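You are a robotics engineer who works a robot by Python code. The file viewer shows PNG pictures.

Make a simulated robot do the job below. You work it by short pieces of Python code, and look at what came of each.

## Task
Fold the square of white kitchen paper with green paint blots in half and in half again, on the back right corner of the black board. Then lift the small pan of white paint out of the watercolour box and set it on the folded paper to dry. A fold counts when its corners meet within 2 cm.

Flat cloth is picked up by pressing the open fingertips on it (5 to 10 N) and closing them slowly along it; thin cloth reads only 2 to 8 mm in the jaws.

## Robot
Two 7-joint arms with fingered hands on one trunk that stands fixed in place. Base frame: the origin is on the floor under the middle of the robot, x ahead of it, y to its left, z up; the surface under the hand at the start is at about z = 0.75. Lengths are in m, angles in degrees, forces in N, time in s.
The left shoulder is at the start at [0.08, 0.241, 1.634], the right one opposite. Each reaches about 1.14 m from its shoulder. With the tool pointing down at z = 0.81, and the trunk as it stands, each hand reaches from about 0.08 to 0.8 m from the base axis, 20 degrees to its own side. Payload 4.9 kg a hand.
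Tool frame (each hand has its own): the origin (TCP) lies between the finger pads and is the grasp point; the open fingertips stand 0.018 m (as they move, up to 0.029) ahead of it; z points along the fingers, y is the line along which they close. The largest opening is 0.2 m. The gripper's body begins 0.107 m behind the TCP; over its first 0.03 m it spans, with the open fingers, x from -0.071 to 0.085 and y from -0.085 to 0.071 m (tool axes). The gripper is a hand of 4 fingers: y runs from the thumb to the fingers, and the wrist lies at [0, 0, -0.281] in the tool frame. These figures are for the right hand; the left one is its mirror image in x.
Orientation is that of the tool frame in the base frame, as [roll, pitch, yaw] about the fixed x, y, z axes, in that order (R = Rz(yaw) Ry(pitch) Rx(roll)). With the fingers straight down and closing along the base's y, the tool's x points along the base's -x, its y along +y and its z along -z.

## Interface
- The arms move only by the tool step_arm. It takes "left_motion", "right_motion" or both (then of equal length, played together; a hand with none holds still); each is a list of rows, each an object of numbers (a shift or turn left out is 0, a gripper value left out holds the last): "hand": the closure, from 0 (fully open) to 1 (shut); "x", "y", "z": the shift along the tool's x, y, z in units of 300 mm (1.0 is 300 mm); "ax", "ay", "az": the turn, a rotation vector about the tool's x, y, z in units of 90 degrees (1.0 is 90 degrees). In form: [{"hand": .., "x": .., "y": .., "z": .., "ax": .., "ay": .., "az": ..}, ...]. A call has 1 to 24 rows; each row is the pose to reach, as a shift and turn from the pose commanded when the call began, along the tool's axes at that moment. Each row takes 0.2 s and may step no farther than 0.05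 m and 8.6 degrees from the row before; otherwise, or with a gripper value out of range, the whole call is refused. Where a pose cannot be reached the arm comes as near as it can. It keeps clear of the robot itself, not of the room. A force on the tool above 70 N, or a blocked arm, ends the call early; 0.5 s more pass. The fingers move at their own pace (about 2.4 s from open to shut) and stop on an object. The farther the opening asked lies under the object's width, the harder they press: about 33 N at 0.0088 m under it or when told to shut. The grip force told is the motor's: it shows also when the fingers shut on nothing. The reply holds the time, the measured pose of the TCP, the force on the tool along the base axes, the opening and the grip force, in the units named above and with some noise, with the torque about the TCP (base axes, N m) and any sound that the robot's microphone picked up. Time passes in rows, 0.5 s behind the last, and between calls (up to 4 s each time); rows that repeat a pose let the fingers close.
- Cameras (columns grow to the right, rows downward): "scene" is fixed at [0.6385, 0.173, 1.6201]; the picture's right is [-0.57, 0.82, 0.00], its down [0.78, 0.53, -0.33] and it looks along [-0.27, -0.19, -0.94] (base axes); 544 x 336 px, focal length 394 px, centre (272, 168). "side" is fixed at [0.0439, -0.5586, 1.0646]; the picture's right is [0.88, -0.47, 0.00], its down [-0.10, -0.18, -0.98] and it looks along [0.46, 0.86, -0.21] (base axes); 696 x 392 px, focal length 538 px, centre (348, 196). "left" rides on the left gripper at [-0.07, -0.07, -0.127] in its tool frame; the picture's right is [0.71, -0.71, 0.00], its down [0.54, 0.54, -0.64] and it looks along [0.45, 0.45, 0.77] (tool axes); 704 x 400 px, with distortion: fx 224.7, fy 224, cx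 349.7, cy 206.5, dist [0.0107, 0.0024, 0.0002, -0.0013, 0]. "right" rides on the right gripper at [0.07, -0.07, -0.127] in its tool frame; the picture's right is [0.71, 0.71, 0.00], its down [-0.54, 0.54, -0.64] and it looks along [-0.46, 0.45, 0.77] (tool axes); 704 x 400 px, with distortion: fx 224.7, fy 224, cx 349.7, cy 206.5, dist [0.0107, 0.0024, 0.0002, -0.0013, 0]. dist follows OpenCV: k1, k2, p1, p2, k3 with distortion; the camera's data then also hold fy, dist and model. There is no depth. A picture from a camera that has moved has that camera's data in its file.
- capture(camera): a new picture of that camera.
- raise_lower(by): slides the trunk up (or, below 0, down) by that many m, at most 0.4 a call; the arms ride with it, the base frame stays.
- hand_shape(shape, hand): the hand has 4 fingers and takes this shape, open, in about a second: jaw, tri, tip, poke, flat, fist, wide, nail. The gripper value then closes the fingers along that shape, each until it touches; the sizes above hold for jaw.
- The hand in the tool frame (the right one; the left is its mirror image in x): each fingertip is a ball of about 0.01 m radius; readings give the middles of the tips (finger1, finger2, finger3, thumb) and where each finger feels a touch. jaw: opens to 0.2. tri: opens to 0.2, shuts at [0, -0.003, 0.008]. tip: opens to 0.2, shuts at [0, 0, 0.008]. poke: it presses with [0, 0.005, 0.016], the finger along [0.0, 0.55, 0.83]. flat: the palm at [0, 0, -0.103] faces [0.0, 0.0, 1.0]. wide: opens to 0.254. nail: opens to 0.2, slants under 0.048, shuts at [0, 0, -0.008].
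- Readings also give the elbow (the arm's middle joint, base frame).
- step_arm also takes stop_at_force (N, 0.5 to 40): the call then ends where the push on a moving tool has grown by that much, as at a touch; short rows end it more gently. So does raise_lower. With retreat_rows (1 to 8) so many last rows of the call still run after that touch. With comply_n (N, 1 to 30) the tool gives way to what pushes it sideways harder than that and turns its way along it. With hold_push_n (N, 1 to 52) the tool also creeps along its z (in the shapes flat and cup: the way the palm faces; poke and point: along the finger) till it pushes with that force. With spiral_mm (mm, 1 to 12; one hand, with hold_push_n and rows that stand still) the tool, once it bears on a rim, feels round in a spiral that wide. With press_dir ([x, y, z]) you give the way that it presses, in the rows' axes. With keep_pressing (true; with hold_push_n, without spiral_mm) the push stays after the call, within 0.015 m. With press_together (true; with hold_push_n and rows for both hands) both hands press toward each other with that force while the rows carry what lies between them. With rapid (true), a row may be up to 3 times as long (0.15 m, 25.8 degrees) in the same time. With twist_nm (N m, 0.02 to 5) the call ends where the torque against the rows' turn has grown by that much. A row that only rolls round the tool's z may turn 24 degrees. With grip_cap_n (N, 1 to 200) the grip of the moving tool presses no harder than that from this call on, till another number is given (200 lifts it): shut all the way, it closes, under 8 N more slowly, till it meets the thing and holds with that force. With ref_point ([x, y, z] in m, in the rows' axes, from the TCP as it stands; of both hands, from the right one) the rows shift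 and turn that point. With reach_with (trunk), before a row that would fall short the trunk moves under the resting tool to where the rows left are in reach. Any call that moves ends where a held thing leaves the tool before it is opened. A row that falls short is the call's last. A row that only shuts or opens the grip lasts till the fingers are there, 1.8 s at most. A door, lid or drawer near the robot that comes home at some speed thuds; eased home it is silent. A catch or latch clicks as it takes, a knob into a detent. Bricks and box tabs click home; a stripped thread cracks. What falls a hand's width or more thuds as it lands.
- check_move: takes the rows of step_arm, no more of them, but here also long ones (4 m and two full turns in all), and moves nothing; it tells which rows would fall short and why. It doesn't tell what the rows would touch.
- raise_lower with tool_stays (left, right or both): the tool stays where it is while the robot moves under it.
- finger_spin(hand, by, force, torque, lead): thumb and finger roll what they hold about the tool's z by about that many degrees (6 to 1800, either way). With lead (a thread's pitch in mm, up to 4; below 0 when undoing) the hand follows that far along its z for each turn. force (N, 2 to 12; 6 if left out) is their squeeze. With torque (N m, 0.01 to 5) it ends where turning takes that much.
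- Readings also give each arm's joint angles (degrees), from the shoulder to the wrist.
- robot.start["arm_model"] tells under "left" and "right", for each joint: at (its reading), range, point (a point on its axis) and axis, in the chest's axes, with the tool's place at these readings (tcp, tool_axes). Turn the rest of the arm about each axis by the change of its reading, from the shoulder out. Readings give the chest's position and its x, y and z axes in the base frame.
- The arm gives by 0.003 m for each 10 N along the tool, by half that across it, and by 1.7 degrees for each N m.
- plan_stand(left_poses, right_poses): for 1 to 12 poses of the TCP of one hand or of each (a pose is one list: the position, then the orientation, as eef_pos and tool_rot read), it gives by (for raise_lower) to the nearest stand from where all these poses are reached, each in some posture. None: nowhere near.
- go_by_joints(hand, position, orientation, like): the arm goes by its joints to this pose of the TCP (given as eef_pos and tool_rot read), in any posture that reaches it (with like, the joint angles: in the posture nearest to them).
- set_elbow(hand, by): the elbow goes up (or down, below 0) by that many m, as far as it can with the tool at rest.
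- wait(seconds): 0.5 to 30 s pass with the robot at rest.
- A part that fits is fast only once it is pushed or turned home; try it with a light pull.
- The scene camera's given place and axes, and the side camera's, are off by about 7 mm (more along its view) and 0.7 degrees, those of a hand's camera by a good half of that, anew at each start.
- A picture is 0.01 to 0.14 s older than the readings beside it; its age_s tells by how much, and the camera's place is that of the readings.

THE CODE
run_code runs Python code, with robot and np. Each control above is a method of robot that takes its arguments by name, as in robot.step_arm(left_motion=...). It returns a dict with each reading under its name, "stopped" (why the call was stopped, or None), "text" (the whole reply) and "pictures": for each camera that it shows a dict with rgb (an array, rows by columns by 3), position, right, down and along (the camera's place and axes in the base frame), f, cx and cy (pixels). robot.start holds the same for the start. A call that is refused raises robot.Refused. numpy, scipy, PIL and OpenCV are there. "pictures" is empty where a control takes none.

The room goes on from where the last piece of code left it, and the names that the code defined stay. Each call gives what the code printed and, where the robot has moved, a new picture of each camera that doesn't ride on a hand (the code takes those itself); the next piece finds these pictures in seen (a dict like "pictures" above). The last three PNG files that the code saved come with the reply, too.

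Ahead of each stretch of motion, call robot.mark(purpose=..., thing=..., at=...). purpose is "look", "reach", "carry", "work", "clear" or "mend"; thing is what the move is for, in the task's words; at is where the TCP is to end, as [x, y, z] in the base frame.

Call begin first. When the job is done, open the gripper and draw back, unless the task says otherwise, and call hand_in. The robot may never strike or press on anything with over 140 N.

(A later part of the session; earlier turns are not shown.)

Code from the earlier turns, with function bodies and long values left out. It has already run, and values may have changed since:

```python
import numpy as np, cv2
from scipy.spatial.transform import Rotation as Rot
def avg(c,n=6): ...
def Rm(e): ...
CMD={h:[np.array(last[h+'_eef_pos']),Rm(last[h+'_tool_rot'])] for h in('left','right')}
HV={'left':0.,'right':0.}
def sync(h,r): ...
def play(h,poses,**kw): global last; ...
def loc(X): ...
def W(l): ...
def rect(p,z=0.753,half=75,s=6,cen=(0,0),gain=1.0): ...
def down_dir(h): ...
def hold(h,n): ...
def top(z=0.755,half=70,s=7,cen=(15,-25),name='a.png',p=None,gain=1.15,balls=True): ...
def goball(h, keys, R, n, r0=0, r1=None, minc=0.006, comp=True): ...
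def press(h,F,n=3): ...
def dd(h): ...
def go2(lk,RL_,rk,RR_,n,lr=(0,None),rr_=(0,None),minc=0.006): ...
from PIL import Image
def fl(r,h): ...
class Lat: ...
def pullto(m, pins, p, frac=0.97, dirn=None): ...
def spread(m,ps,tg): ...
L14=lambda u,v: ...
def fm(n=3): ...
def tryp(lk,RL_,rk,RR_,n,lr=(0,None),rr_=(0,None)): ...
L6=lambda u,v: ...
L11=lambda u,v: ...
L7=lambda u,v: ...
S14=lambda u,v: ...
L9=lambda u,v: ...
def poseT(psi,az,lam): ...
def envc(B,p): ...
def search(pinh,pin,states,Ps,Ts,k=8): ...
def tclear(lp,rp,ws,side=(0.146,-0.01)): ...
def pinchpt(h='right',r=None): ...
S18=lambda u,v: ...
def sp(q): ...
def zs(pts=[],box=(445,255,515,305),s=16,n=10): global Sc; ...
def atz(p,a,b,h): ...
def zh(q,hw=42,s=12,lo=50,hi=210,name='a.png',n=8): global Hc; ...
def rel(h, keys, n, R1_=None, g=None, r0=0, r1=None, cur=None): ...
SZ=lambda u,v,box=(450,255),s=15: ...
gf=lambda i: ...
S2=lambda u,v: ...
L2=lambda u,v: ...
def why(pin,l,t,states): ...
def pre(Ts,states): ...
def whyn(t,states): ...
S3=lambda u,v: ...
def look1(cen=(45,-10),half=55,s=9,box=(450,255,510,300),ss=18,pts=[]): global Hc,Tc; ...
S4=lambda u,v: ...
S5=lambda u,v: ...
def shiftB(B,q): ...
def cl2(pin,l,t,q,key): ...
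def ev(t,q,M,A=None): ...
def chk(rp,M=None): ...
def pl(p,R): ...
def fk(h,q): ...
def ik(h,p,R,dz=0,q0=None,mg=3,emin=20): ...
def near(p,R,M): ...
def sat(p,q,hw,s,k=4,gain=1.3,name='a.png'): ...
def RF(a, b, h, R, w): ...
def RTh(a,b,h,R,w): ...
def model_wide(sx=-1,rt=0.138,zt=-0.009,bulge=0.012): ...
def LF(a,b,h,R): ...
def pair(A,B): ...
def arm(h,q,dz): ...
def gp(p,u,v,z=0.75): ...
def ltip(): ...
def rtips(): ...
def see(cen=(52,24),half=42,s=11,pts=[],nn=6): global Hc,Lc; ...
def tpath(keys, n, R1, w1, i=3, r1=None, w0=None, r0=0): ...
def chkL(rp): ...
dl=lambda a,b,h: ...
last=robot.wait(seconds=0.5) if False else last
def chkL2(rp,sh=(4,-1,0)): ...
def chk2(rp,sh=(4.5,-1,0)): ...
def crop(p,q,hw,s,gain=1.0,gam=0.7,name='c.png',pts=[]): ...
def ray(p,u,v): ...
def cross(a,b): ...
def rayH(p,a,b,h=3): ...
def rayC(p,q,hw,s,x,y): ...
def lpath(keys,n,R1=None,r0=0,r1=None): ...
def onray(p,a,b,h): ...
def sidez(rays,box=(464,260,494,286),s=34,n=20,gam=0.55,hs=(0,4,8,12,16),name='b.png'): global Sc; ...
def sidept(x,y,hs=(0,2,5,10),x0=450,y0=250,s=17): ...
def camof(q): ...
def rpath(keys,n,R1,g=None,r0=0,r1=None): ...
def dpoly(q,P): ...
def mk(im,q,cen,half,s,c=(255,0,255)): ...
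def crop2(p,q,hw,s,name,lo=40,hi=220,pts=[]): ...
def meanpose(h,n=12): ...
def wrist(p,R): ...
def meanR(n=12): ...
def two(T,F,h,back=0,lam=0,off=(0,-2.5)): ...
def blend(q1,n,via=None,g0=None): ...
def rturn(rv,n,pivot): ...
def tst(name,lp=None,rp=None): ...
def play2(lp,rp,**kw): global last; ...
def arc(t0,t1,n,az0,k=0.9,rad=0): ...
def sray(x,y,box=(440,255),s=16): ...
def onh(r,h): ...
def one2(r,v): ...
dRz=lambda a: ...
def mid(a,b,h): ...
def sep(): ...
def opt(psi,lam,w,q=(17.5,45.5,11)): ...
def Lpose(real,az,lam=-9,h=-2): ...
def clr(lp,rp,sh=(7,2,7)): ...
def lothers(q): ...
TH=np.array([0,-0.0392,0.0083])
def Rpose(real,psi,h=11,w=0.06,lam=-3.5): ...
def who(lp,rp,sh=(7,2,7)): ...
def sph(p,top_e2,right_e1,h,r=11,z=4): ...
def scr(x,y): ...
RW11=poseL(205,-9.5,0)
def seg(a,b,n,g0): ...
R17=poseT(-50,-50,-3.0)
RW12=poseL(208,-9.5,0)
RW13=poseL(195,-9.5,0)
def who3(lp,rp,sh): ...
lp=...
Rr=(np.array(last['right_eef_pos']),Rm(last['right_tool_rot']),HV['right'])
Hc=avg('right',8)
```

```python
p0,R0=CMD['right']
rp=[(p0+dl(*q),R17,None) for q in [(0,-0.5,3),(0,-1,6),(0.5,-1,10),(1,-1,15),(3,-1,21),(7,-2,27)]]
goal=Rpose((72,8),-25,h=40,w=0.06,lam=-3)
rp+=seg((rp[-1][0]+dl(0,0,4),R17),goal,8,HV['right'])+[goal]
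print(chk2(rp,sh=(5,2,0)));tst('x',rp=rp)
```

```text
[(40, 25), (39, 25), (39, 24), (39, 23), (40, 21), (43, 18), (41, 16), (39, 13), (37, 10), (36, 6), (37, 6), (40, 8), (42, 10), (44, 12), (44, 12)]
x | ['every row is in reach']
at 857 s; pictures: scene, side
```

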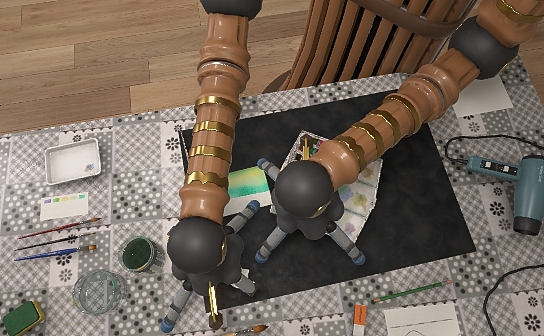

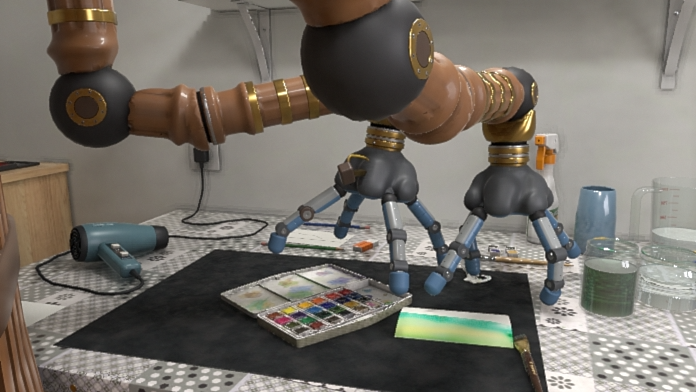

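```python
rp=[(p0+dl(*q),R17,None) for q in [(0,-0.5,3),(0,-1,6),(0.5,-1,10),(1,-1,15),(3,-1,21),(7,-2,27)]]
th0=rp[-1][0]+R17@(TH+np.array([0,-(0.135-0.06)/2,0]));th1=W((67,8,40));Rg=poseT(-25,-25,-3)
rv=Rot.from_matrix(Rg@R17.T).as_rotvec()
for j in range(1,10):
    t=min(j/8,1);w=0.135+(0.05-0.135)*min(j/6,1);R=Rot.from_rotvec(rv*t).as_matrix()@R17;s=0.5*t+0.5*(3*t*t-2*t**3)
    rp.append((th0+(th1-th0)*s+dl(0,0,5*np.sin(np.pi*t))-R@(TH+np.array([0,-(w-0.06)/2,0])),R,1-w/0.2))
print(chk2(rp,sh=(5,2,0)));tst('x',rp=rp)
robot.mark(purpose='clear',thing='kitchen paper',at=[float(x) for x in rp[-1][0]])
play('right',rp)
print(rtips())
Hc=avg('right',14);HB5=Hc
top(z=0.756,half=45,s=11,cen=(30,30),name='a.png',p=Hc,gain=1.15)
zs([],box=(440,250,520,305),s=14)
S=avg('scene',12)
im=rect(S,0.756,45,10,(30,30),1.0);Image.fromarray(im).save('c.png')
print(loc(np.array(Hc['position'])))
```

```text
[(40, 25), (39, 25), (39, 24), (39, 23), (40, 21), (43, 18), (42, 18), (41, 16), (40, 18), (39, 22), (39, 27), (40, 33), (40, 28), (40, 25), (40, 25)]
x | ['every row is in reach']
t 860.2 stopped None | pos [0.6507, 0.03, 0.7941] rot [175.4, 0.7, 25.2] F [-0.2, 0.4, -0.5] w 0.0536 gf 4.3
(array([66.3,  9.4, 32.3]), array([127. , -19.9,  38.4]))
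[ 56.8563  90.9198 162.5   ]
at 860 s; pictures: scene, side, a.png, b.png, c.png
```

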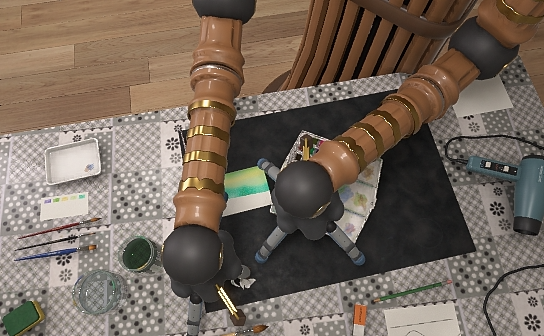

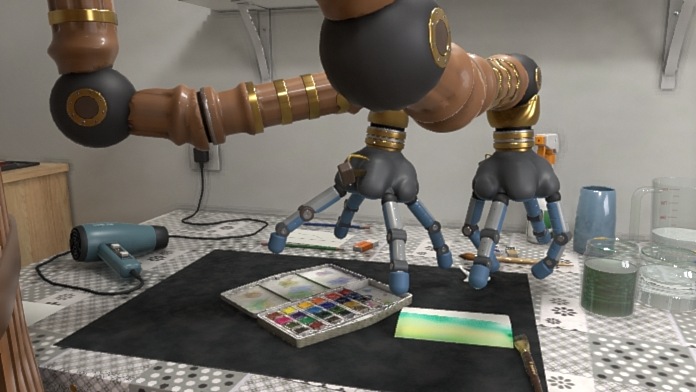

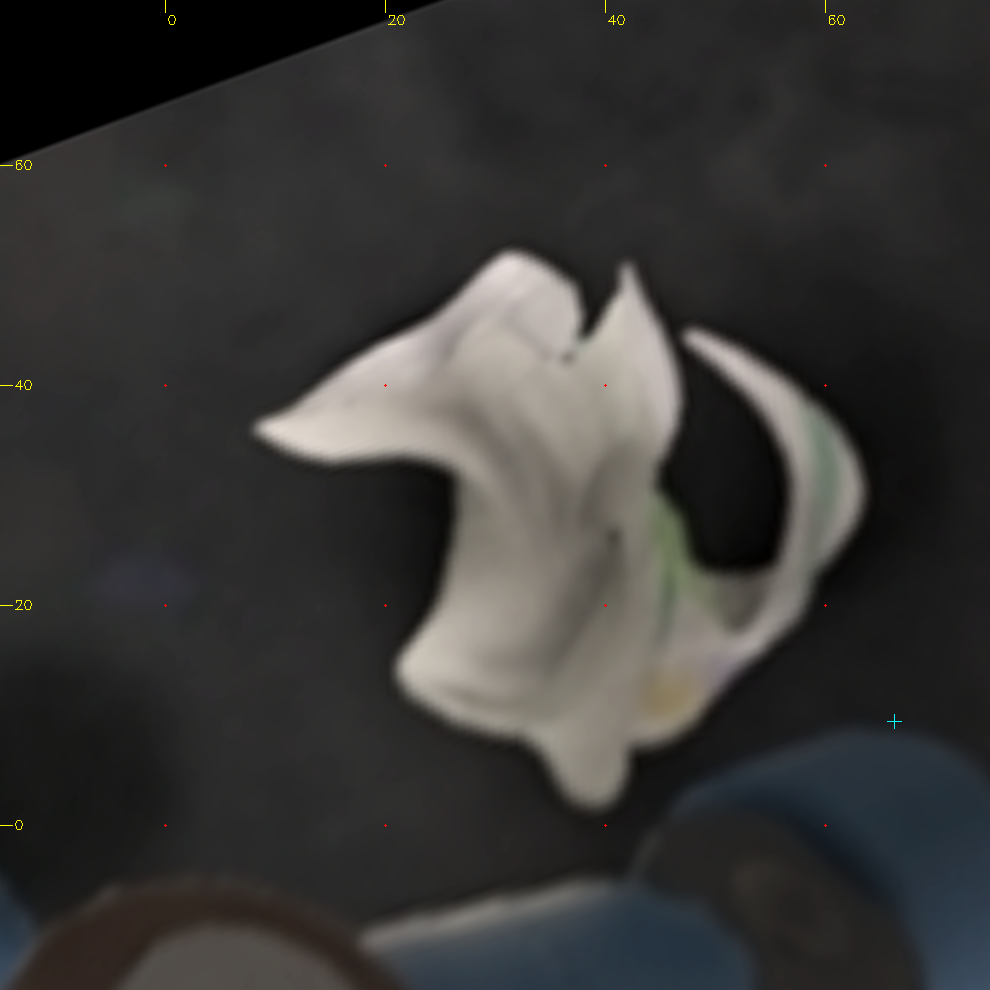

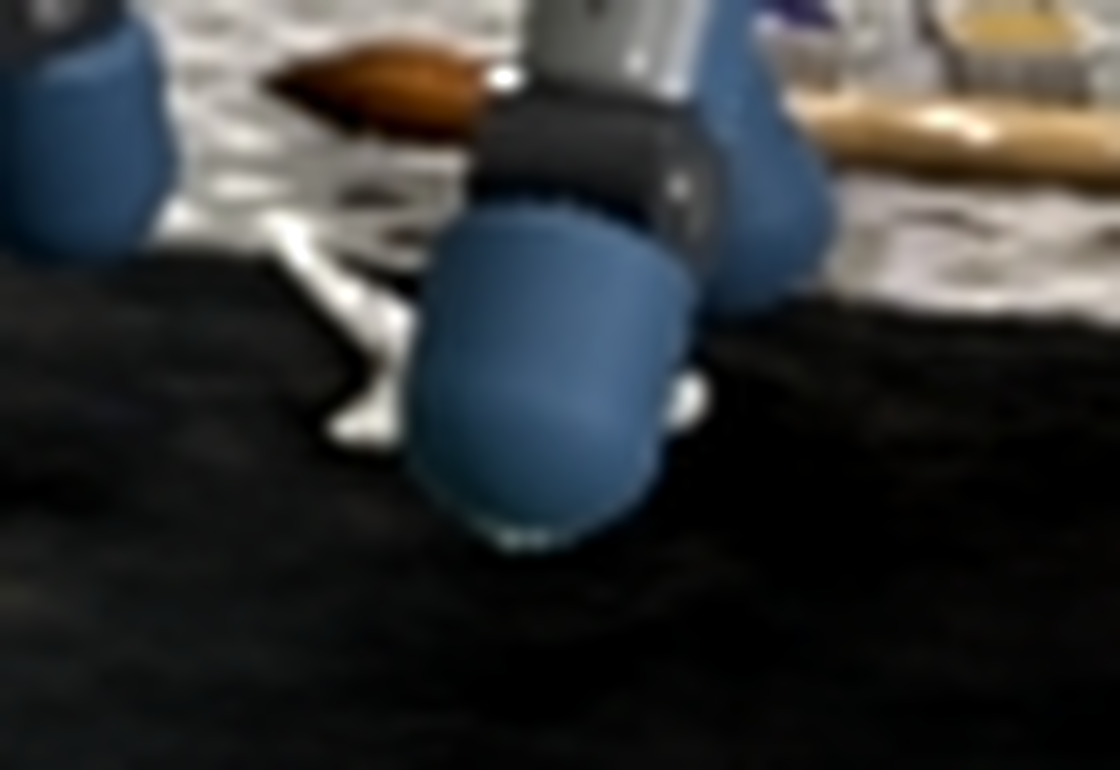

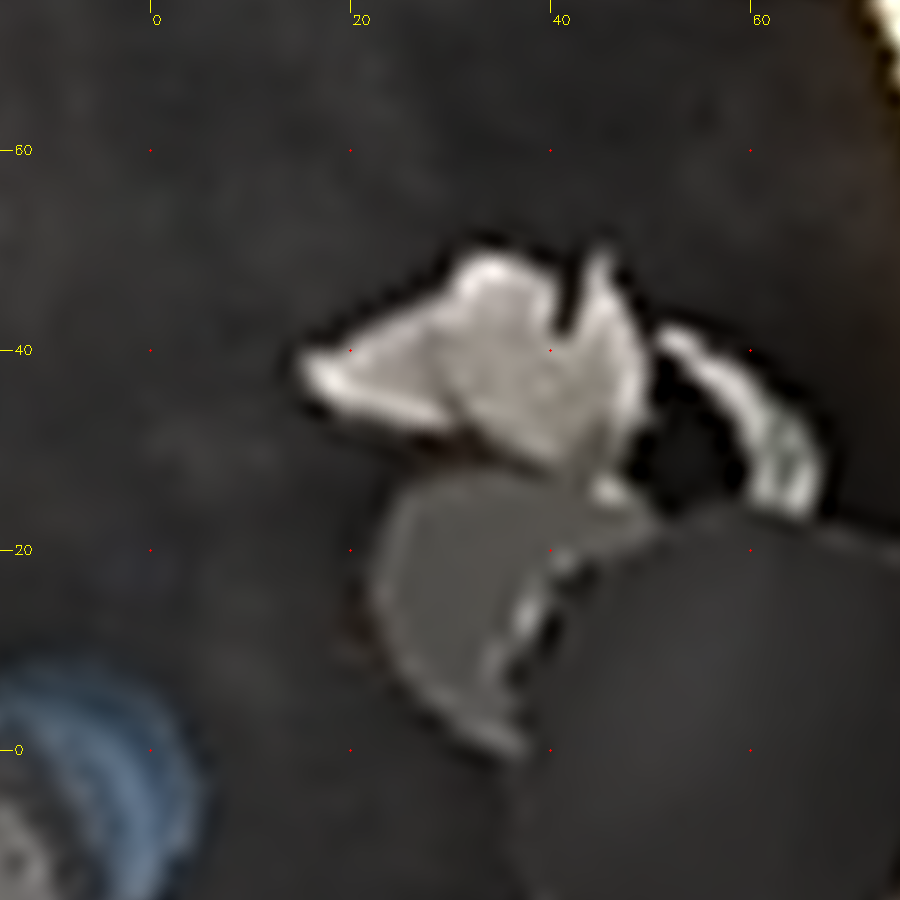

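```python
rp=tpath([(4,(52,36,36)),(7,(36,48,33)),(10,(27,50,27))],11,R17,0.135,r0=2,r1=10,w0=0.05)
lp=lpath([(3,(-10,4,36)),(8,(15,12,28)),(10,(21,14.5,21))],11,RW11)
print([clr(a,b,sh=(5,0,0)) for a,b in zip(lp,rp)]);tst('x',lp,rp)
```

```text
[(39, 31), (38, 37), (37, 36), (35, 34), (31, 32), (26, 30), (21, 27), (17, 26), (14, 28), (9, 31), (9, 31)]
x | ['every row is in reach']
at 860 s; pictures: scene, side
```

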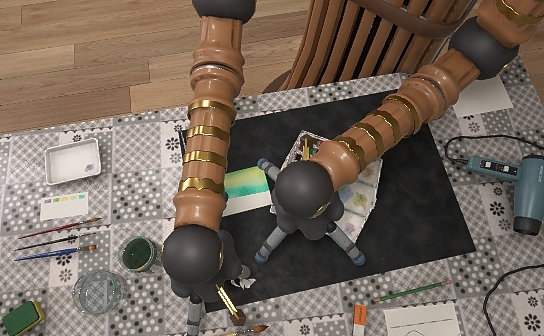

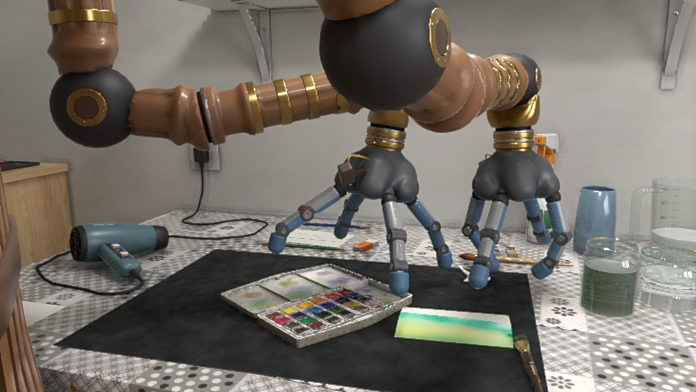

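```python
lp=lpath([(4,(10,11,31)),(7,(21.5,15.5,19)),(9,(22.3,16,11)),(12,(20,15,-3))],13,RW11,r1=6)
cur=(CMD['right'][0],CMD['right'][1],HV['right'])
print([clr(a,cur,sh=(5,0,0))[0] for a in lp]);tst('x',lp=lp)
robot.mark(purpose='work',thing='kitchen paper',at=[float(x) for x in lp[-1][0]])
play('left',lp)
print(ltip())
Hc=avg('right',10)
top(z=0.756,half=45,s=11,cen=(30,30),name='a.png',p=Hc,gain=1.15)
zs([],box=(440,250,520,305),s=14)
```

```text
[32, 26, 21, 16, 12, 10, 9, 9, 10, 12, 15, 17, 17]
x | ['every row is in reach']
t 863.3 stopped None | pos [0.4735, 0.1292, 0.7675] rot [-173.5, 0.0, 75.3] F [-4.8, 1.3, 13.4] w 0.2533 gf 0.1
[24.6 17.2  9.4]
at 863 s; pictures: scene, side, a.png, b.png
```

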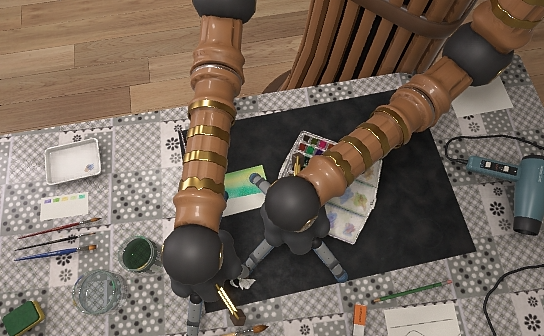

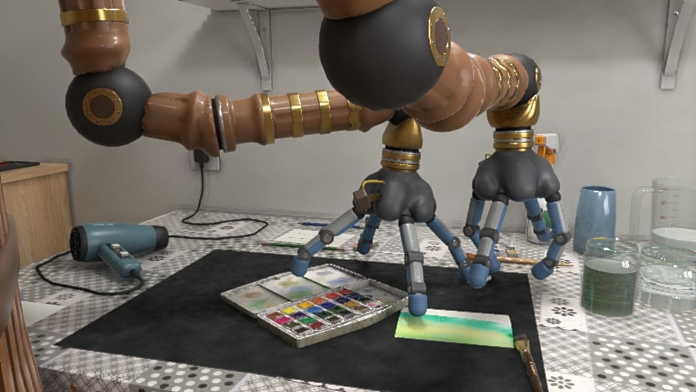

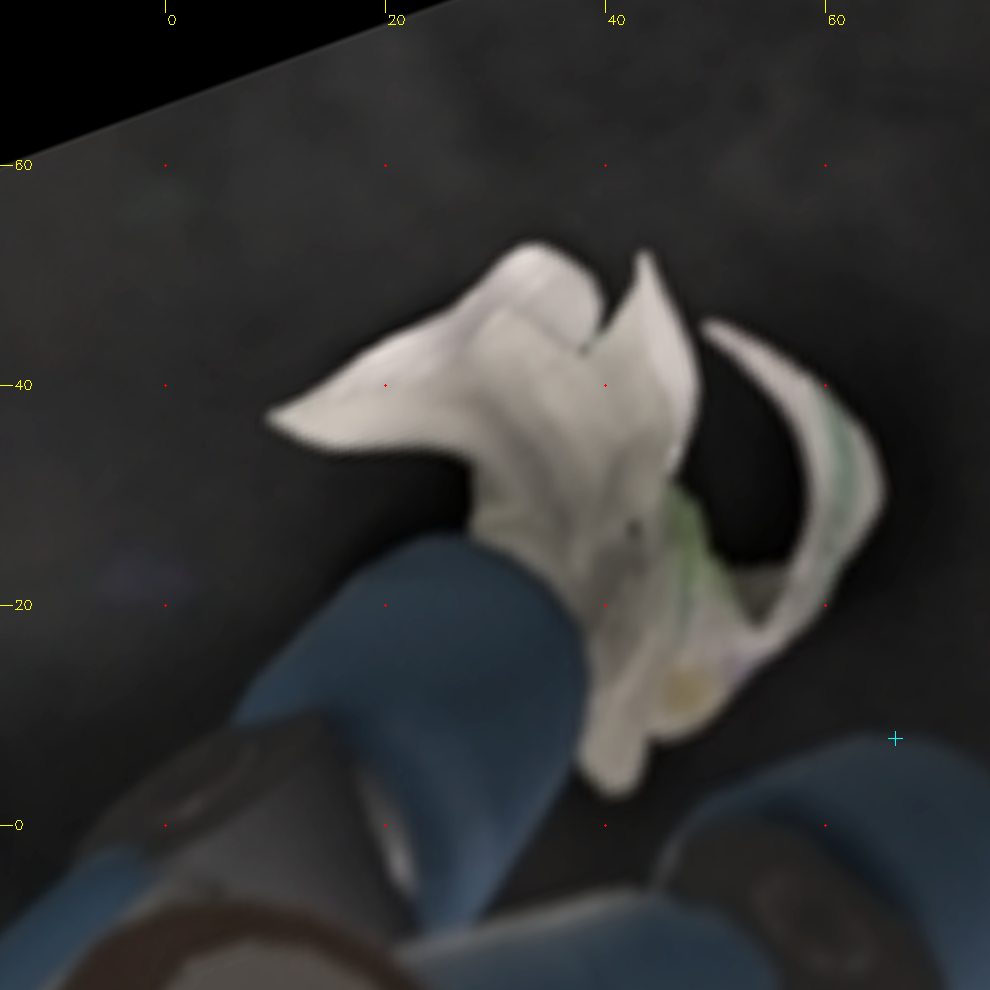

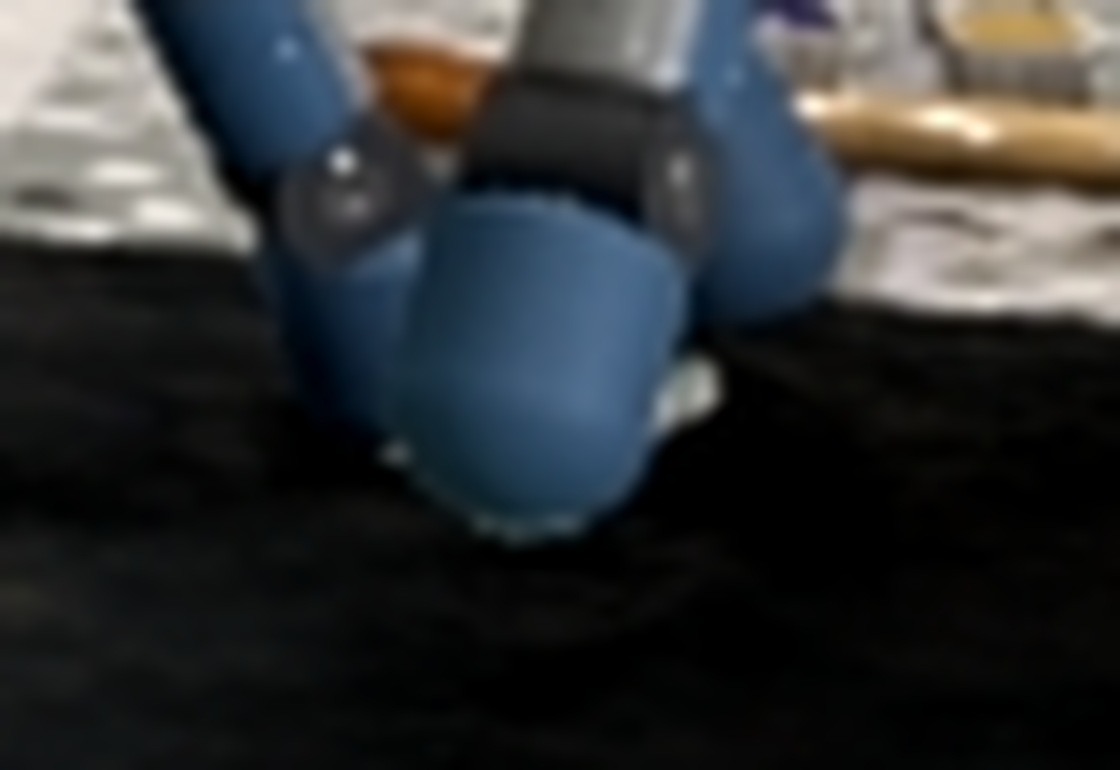

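```python
print(last['right_ft_force'],last['right_torque'],last['right_eef_pos'],last['right_tool_rot'],CMD['right'][0].round(4))
Lm=(np.array(last['left_eef_pos']),Rm(last['left_tool_rot']));Rr=(np.array(last['right_eef_pos']),Rm(last['right_tool_rot']),HV['right'])
print(who3(Lm,Rr,(4.5,-1.5,0)))
print([l for l in last['text'].split('\n') if 'sound' in l or 'touch' in l or 'reach' in l or 'near' in l])
rp=tpath([(4,(55,36,36)),(7,(38,50,33)),(10,(29,51,26))],11,R17,0.135,r0=2,r1=10,w0=0.05)
print(chk2(rp,sh=(4.5,-1.5,0)));tst('x',rp=rp)
```

```text
[-1.5, 0.3, -0.6] [0.02, 0.01, -0.02] [0.6505, 0.0298, 0.7942] [175.3, 0.8, 25.1] [0.651  0.0293 0.8021]
[(10, [18.0, 11.0, 38.0], [50.0, 16.0, 50.0]), (23, [-3.0, 1.0, 78.0], [37.0, 23.0, 90.0]), (38, [-69.0, -30.0, 299.0], [78.0, 7.0, 326.0]), (45, [-24.0, -9.0, 106.0], [37.0, 24.0, 105.0])]
[]
[(16, 30), (18, 35), (20, 34), (20, 32), (19, 30), (19, 29), (19, 26), (18, 24), (17, 25), (16, 29), (16, 29)]
x | ['every row is in reach']
at 863 s; pictures: scene, side
```

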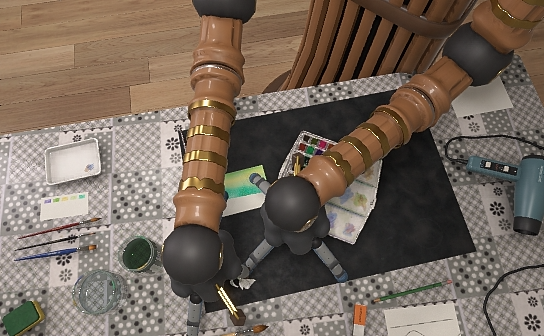

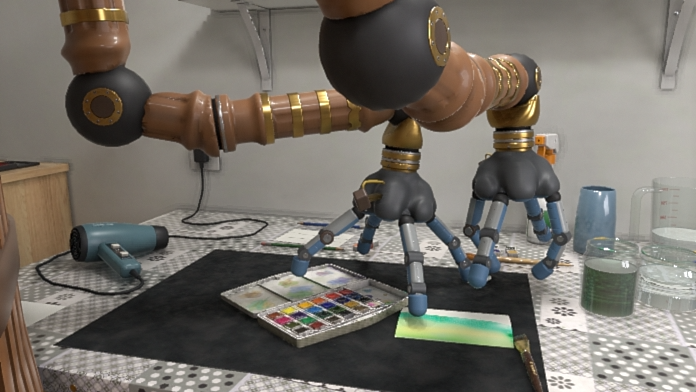

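```python
sync('right',last)
rp=tpath([(4,(55,36,36)),(7,(38,50,33)),(10,(29,51,25))],11,R17,0.135,r0=2,r1=10,w0=0.05)
print(chk2(rp,sh=(4.5,-1.5,0)))
robot.mark(purpose='reach',thing='kitchen paper',at=[float(x) for x in rp[-1][0]])
play('right',rp)
print(rtips(),ltip())
Hc=avg('right',8)
top(z=0.756,half=45,s=11,cen=(30,30),name='a.png',p=Hc,gain=1.15)
zs([],box=(440,250,520,305),s=14)
print(loc(np.array(Hc['position'])))
```

```text
[(12, 31), (14, 36), (16, 35), (17, 33), (17, 31), (17, 30), (17, 26), (17, 23), (17, 25), (15, 29), (15, 29)]
t 866.0 stopped None | pos [0.6356, 0.0399, 0.7891] rot [177.0, -0.1, 0.9] F [-0.1, 0.1, 0.7] w 0.1345 gf 0.1
(array([30.6, 49.8, 23.8]), array([128.2, -66.1,  32.8])) [23.9 16.5  9.7]
[ 84.3926  94.8634 159.3   ]
at 866 s; pictures: scene, side, a.png, b.png
```

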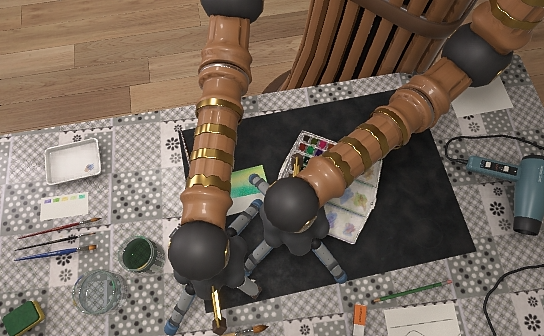

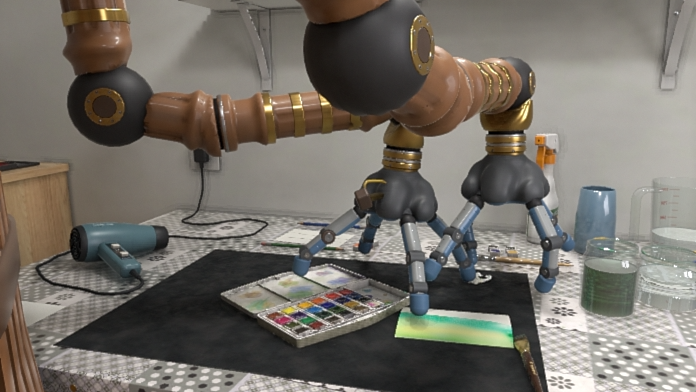

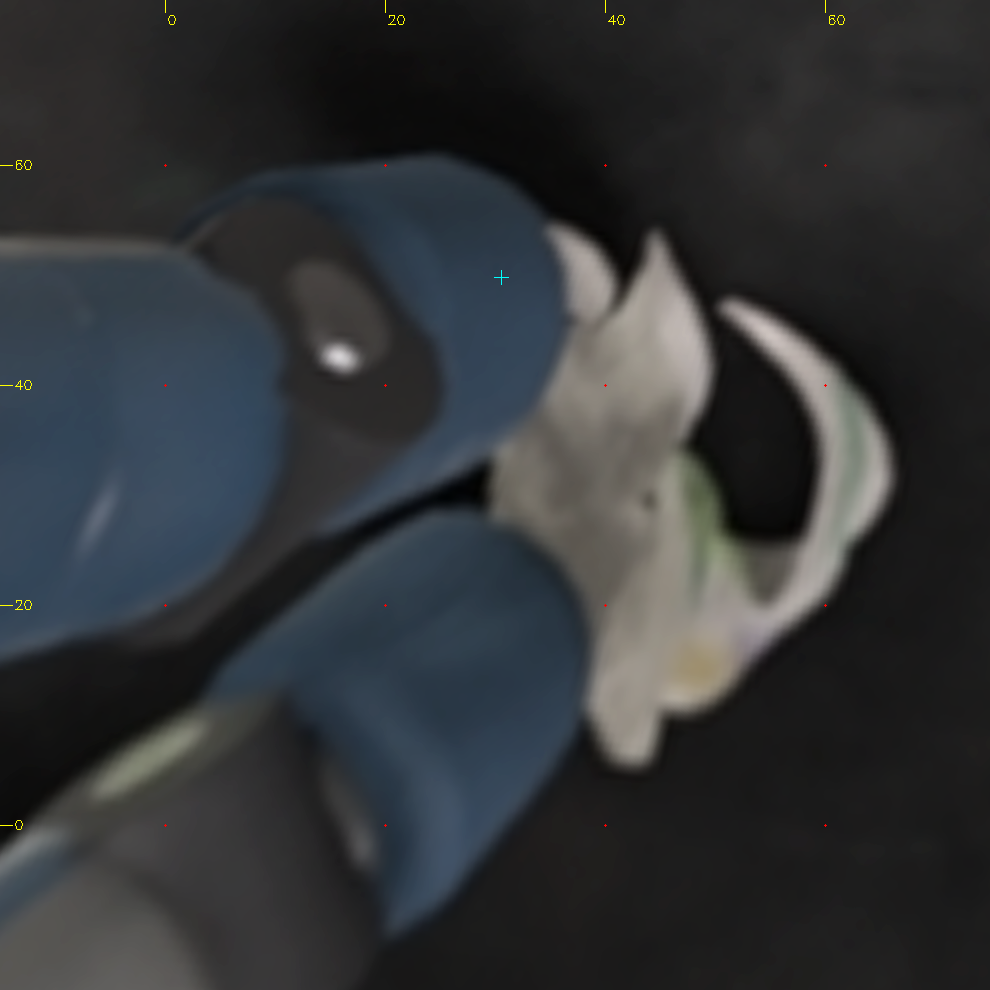

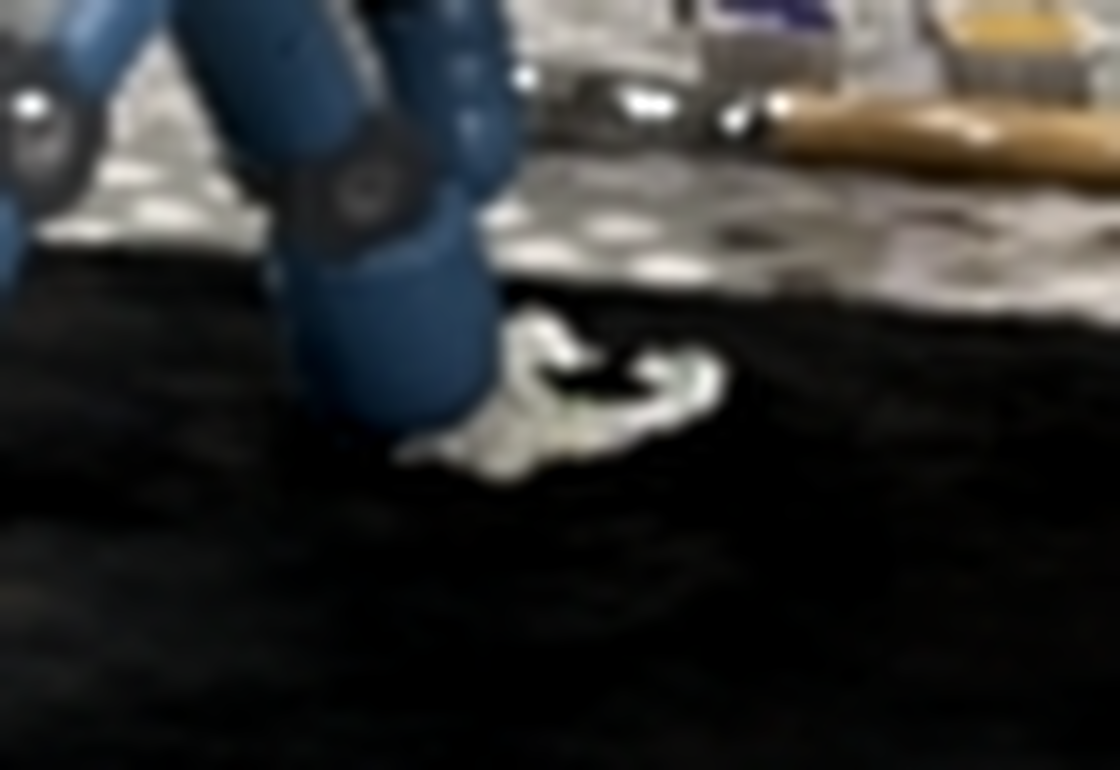

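```python
p0,R0=CMD['right']
rp=[(p0+dl(*q),R0,None) for q in [(0,-0.5,-3),(0.5,-1.5,-7),(2,-2.5,-10),(4.5,-3.7,-12),(7,-4.7,-13),(8,-5,-13.5),(8,-5,-13.5)]]
robot.mark(purpose='work',thing='kitchen paper',at=[float(x) for x in rp[-1][0]])
play('right',rp)
play('right',hold('right',6),hold_push_n=15,press_dir=down_dir('right'),keep_pressing=True)
print(rtips(),ltip())
Hc=avg('right',6)
top(z=0.756,half=45,s=11,cen=(30,30),name='c.png',p=Hc,gain=1.15)
q0=np.array([20,15.]);d=np.array([np.cos(np.radians(243)),np.sin(np.radians(243))])
lp=lpath([(2,(*(q0+d*2),-4.5)),(8,(*(q0+d*13),-5))],10,RW11)
play('left',lp)
print(rtips(),ltip(),last['right_ft_force'])
Hc=avg('right',8)
top(z=0.756,half=45,s=11,cen=(30,30),name='a.png',p=Hc,gain=1.15)
zs([],box=(440,250,520,305),s=14)
```

```text
t 867.4 stopped None | pos [0.6386, 0.0316, 0.7748] rot [177.0, -0.1, 0.9] F [0.2, 1.6, 0.9] w 0.1351 gf 0.0
t 868.8 stopped None | pos [0.6392, 0.0326, 0.7701] rot [178.8, -0.1, 1.2] F [-3.5, -2.0, 13.5] w 0.1333 gf 0.1
(array([36. , 47. ,  9.3]), array([137.7, -70.2,  11.8])) [23.9 16.9 10. ]
t 871.3 stopped None | pos [0.4662, 0.1234, 0.7673] rot [-173.8, -0.1, 76.6] F [5.8, 1.9, 13.7] w 0.2531 gf 0.1
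(array([36.5, 46.8,  9. ]), array([137.8, -70.6,  11.5])) [19.3  9.8  9.6] [-2.4, -2.3, 15.3]
at 871 s; pictures: scene, side, c.png, a.png, b.png
```

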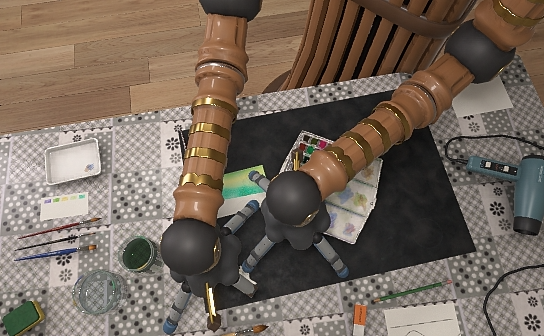

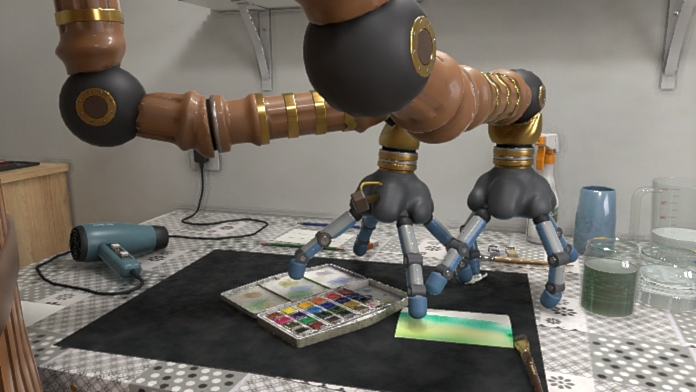

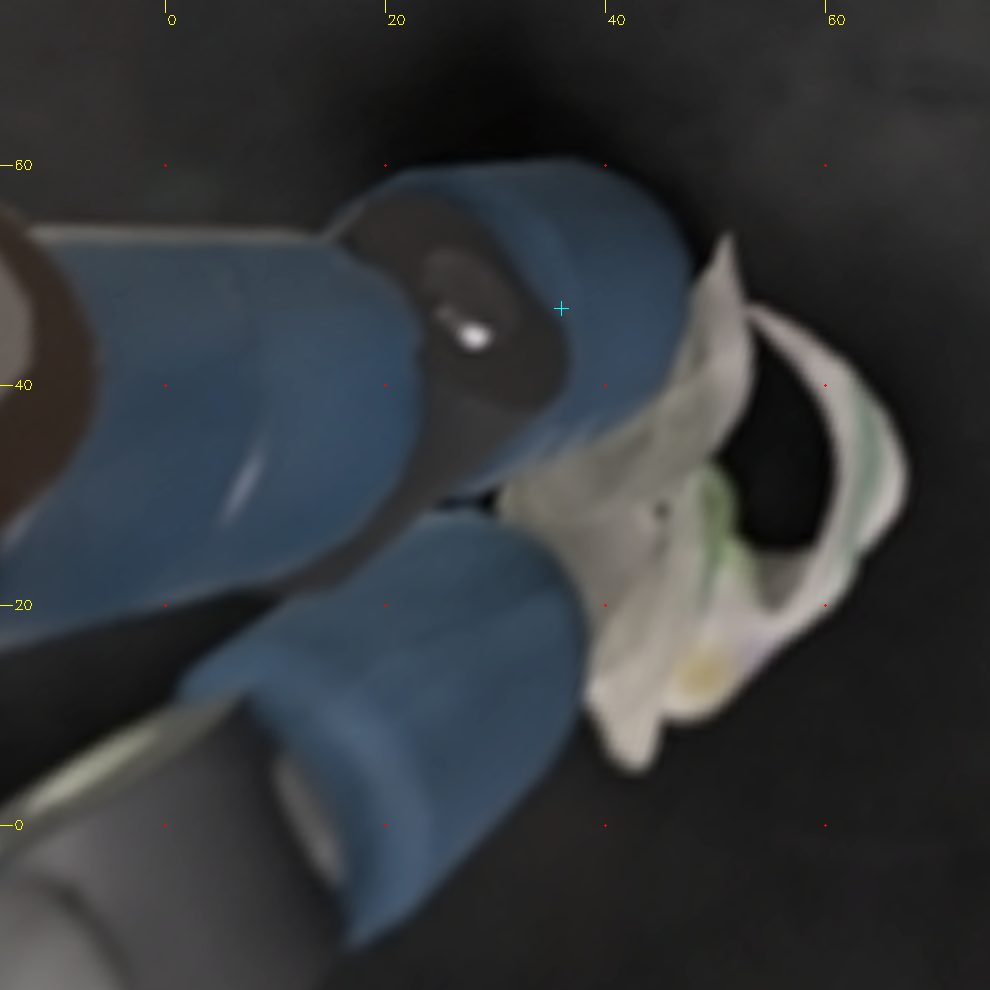

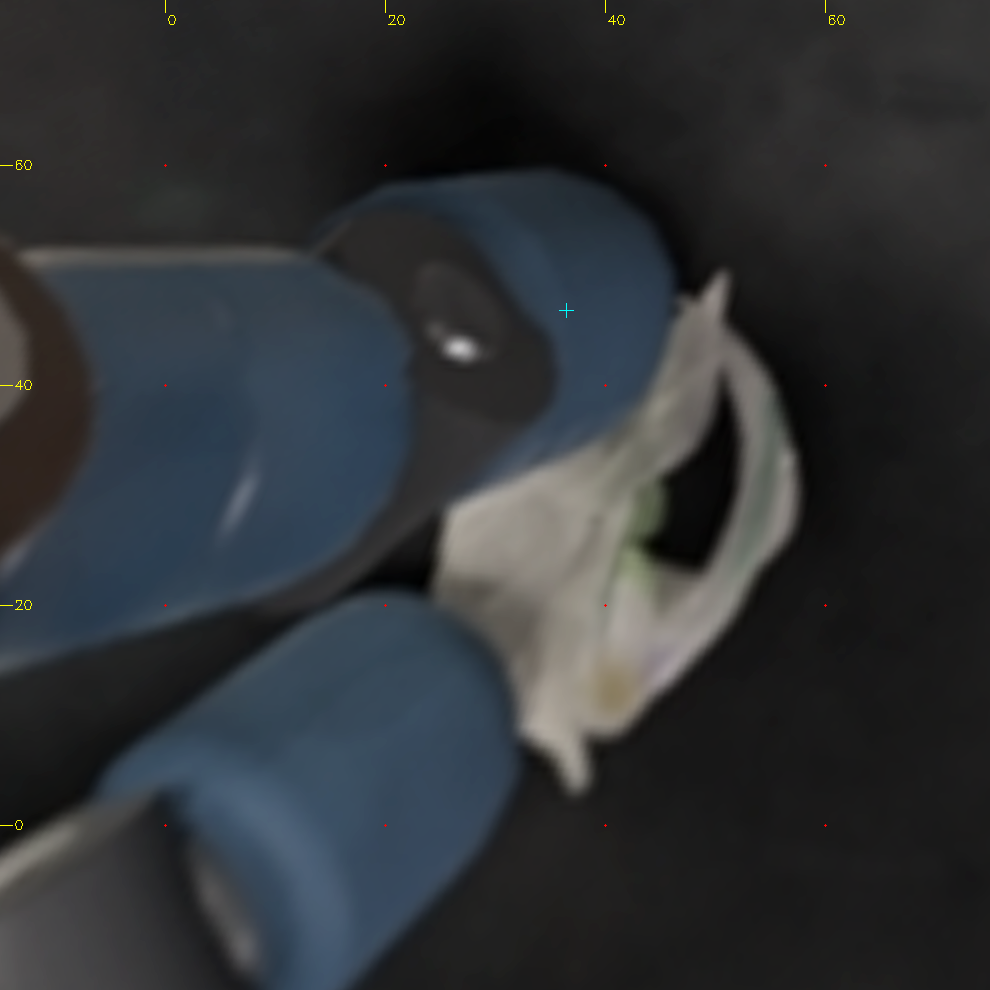

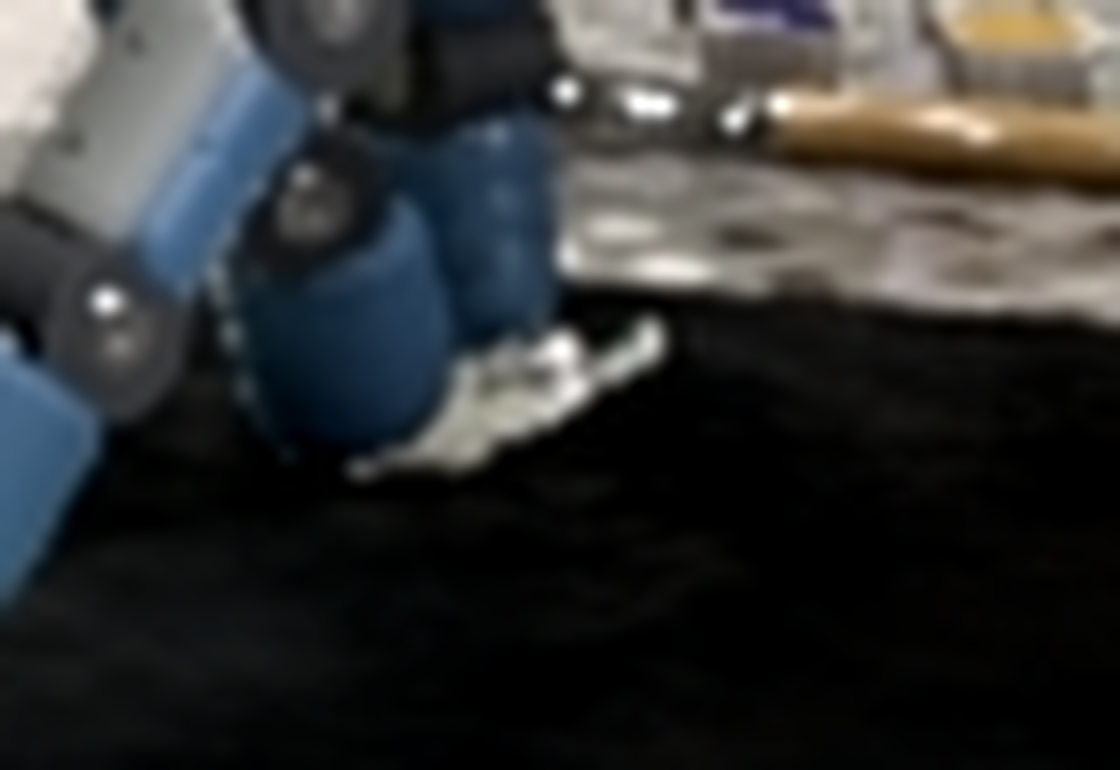

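```python
q1=q0+d*13
lp=lpath([(2,(q1[0]+2,q1[1]+3,0)),(4,(q1[0]+3.5,q1[1]+5,9)),(6,(q1[0]+3,q1[1]+5,21)),(7,(q1[0],q1[1]+5,29)),(10,(-12,18,40))],11,RW12,r0=6,r1=10)
Rr=(np.array(last['right_eef_pos']),Rm(last['right_tool_rot']),HV['right'])
print([clr(a,Rr,sh=(5,0,0))[0] for i,a in enumerate(lp)])
robot.mark(purpose='reach',thing='kitchen paper',at=[float(x) for x in lp[-1][0]])
play('left',lp)
print(rtips(),ltip(),last['right_ft_force'])
Hc=avg('right',8)
top(z=0.756,half=45,s=11,cen=(30,30),name='a.png',p=Hc,gain=1.15)
zs([],box=(440,250,520,305),s=14)
Lc=avg('left',8)
top(z=0.756,half=45,s=10,cen=(30,40),name='c.png',p=Lc,gain=1.3)
print(loc(np.array(Lc['position'])))
```

```text
[23, 21, 20, 19, 19, 20, 24, 27, 28, 31, 31]
t 873.9 stopped None | pos [0.4472, 0.1445, 0.8054] rot [-170.0, -0.2, 78.4] F [0.5, -0.5, 0.2] w 0.253 gf 0.1
(array([36.4, 47.9,  8.9]), array([137.8, -69.8,  11.5])) [-11.4  17.7  38.6] [-2.3, -2.3, 14.0]
[-140.9188 -129.5373  188.9   ]
at 874 s; pictures: scene, side, a.png, b.png, c.png
```

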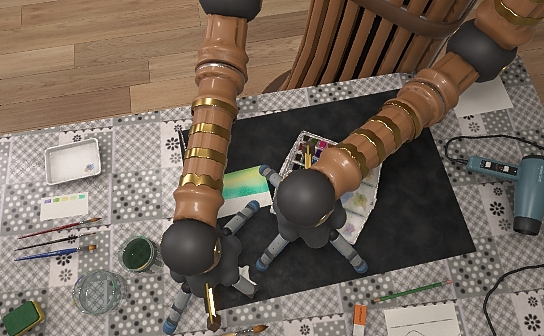

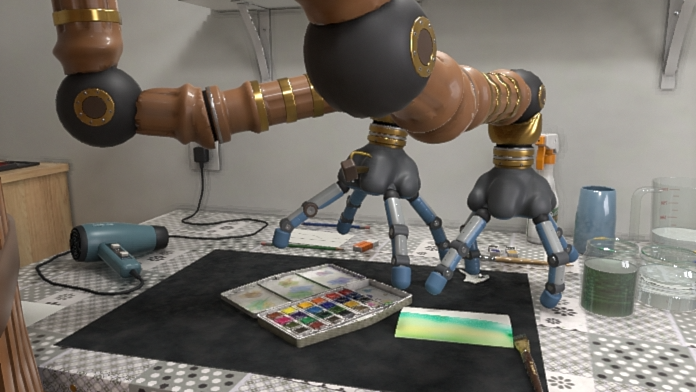

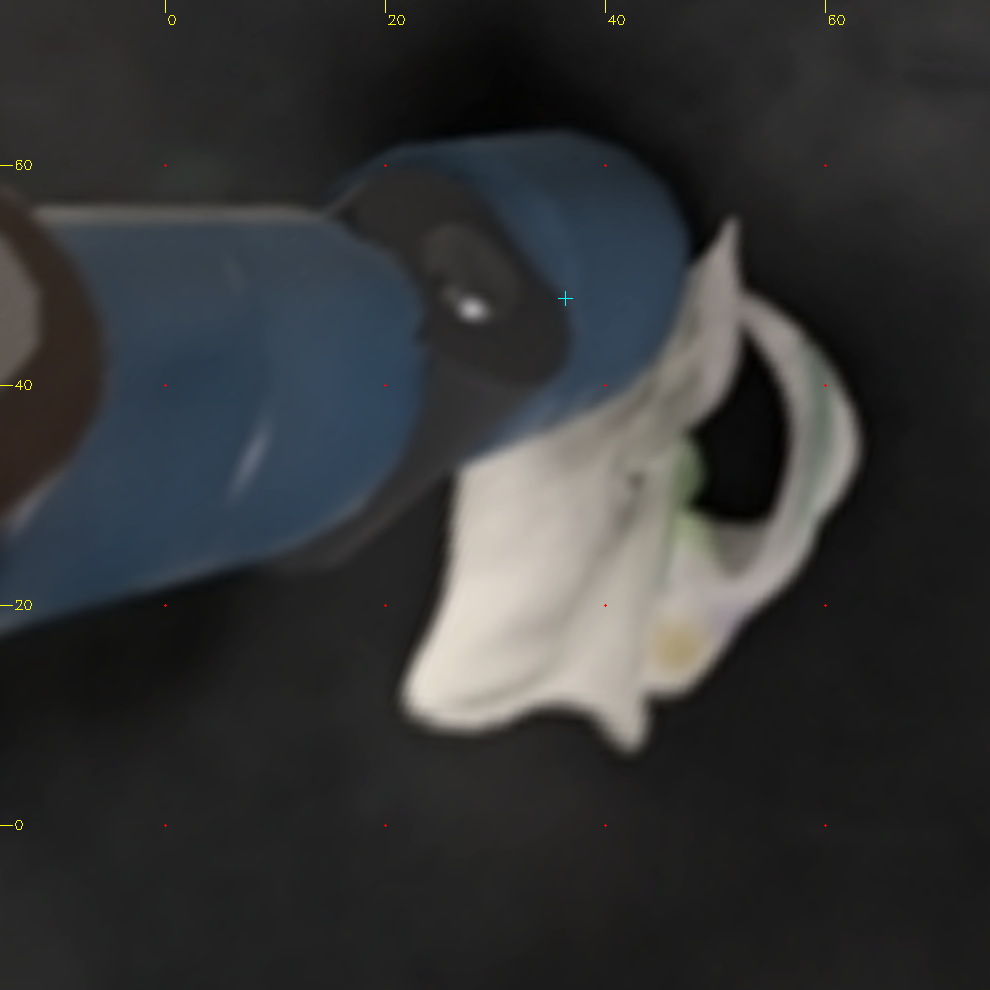

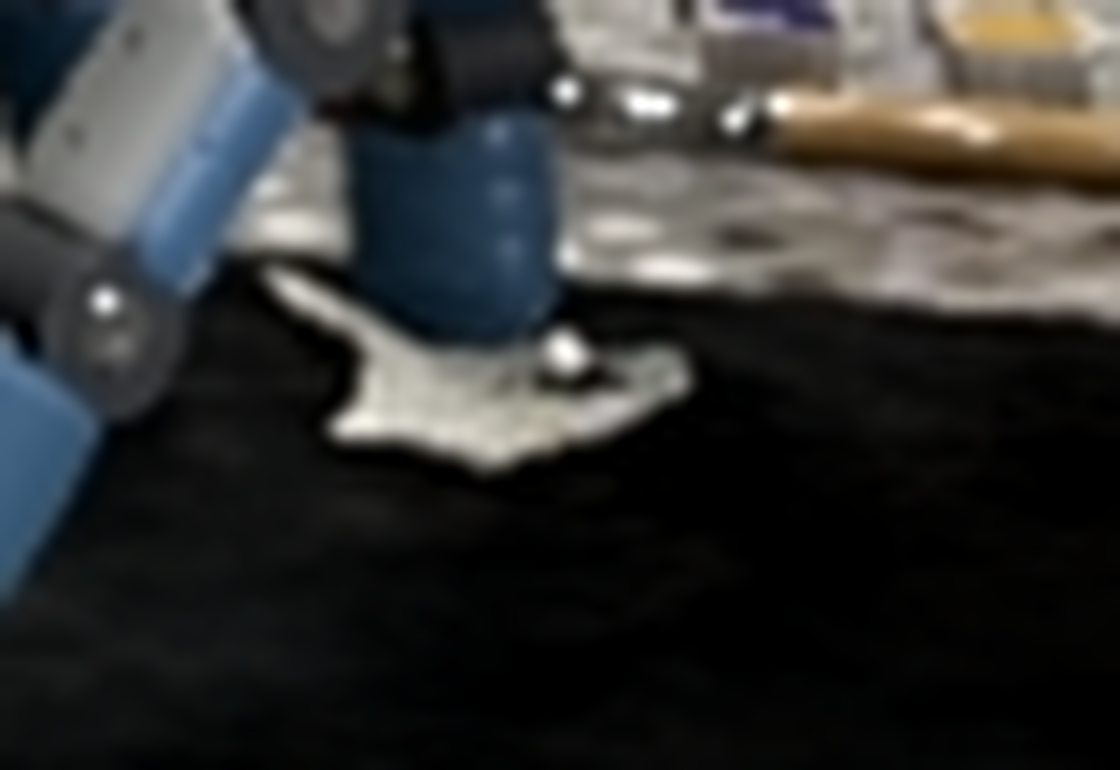

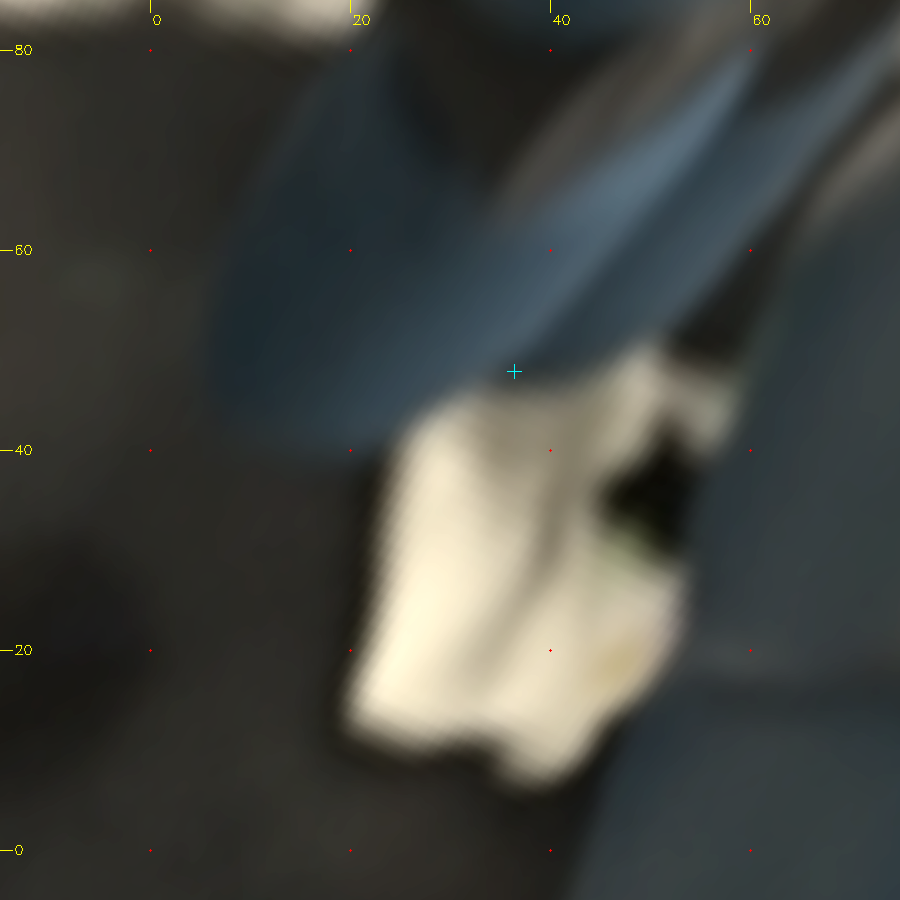

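```python
S=avg('scene',14)
im=rect(S,0.762,45,10,(25,35),1.0);Image.fromarray(im).save('a.png')
r=sray(268,275,box=(440,250),s=14)
for v in (38,42,46,50,54): print(one2(r,v))
```

```text
[11.6 38.  11.4]
[11.6 42.  10. ]
[11.7 46.   8.7]
[11.7 50.   7.3]
[11.8 54.   5.9]
at 874 s; pictures: a.png
```

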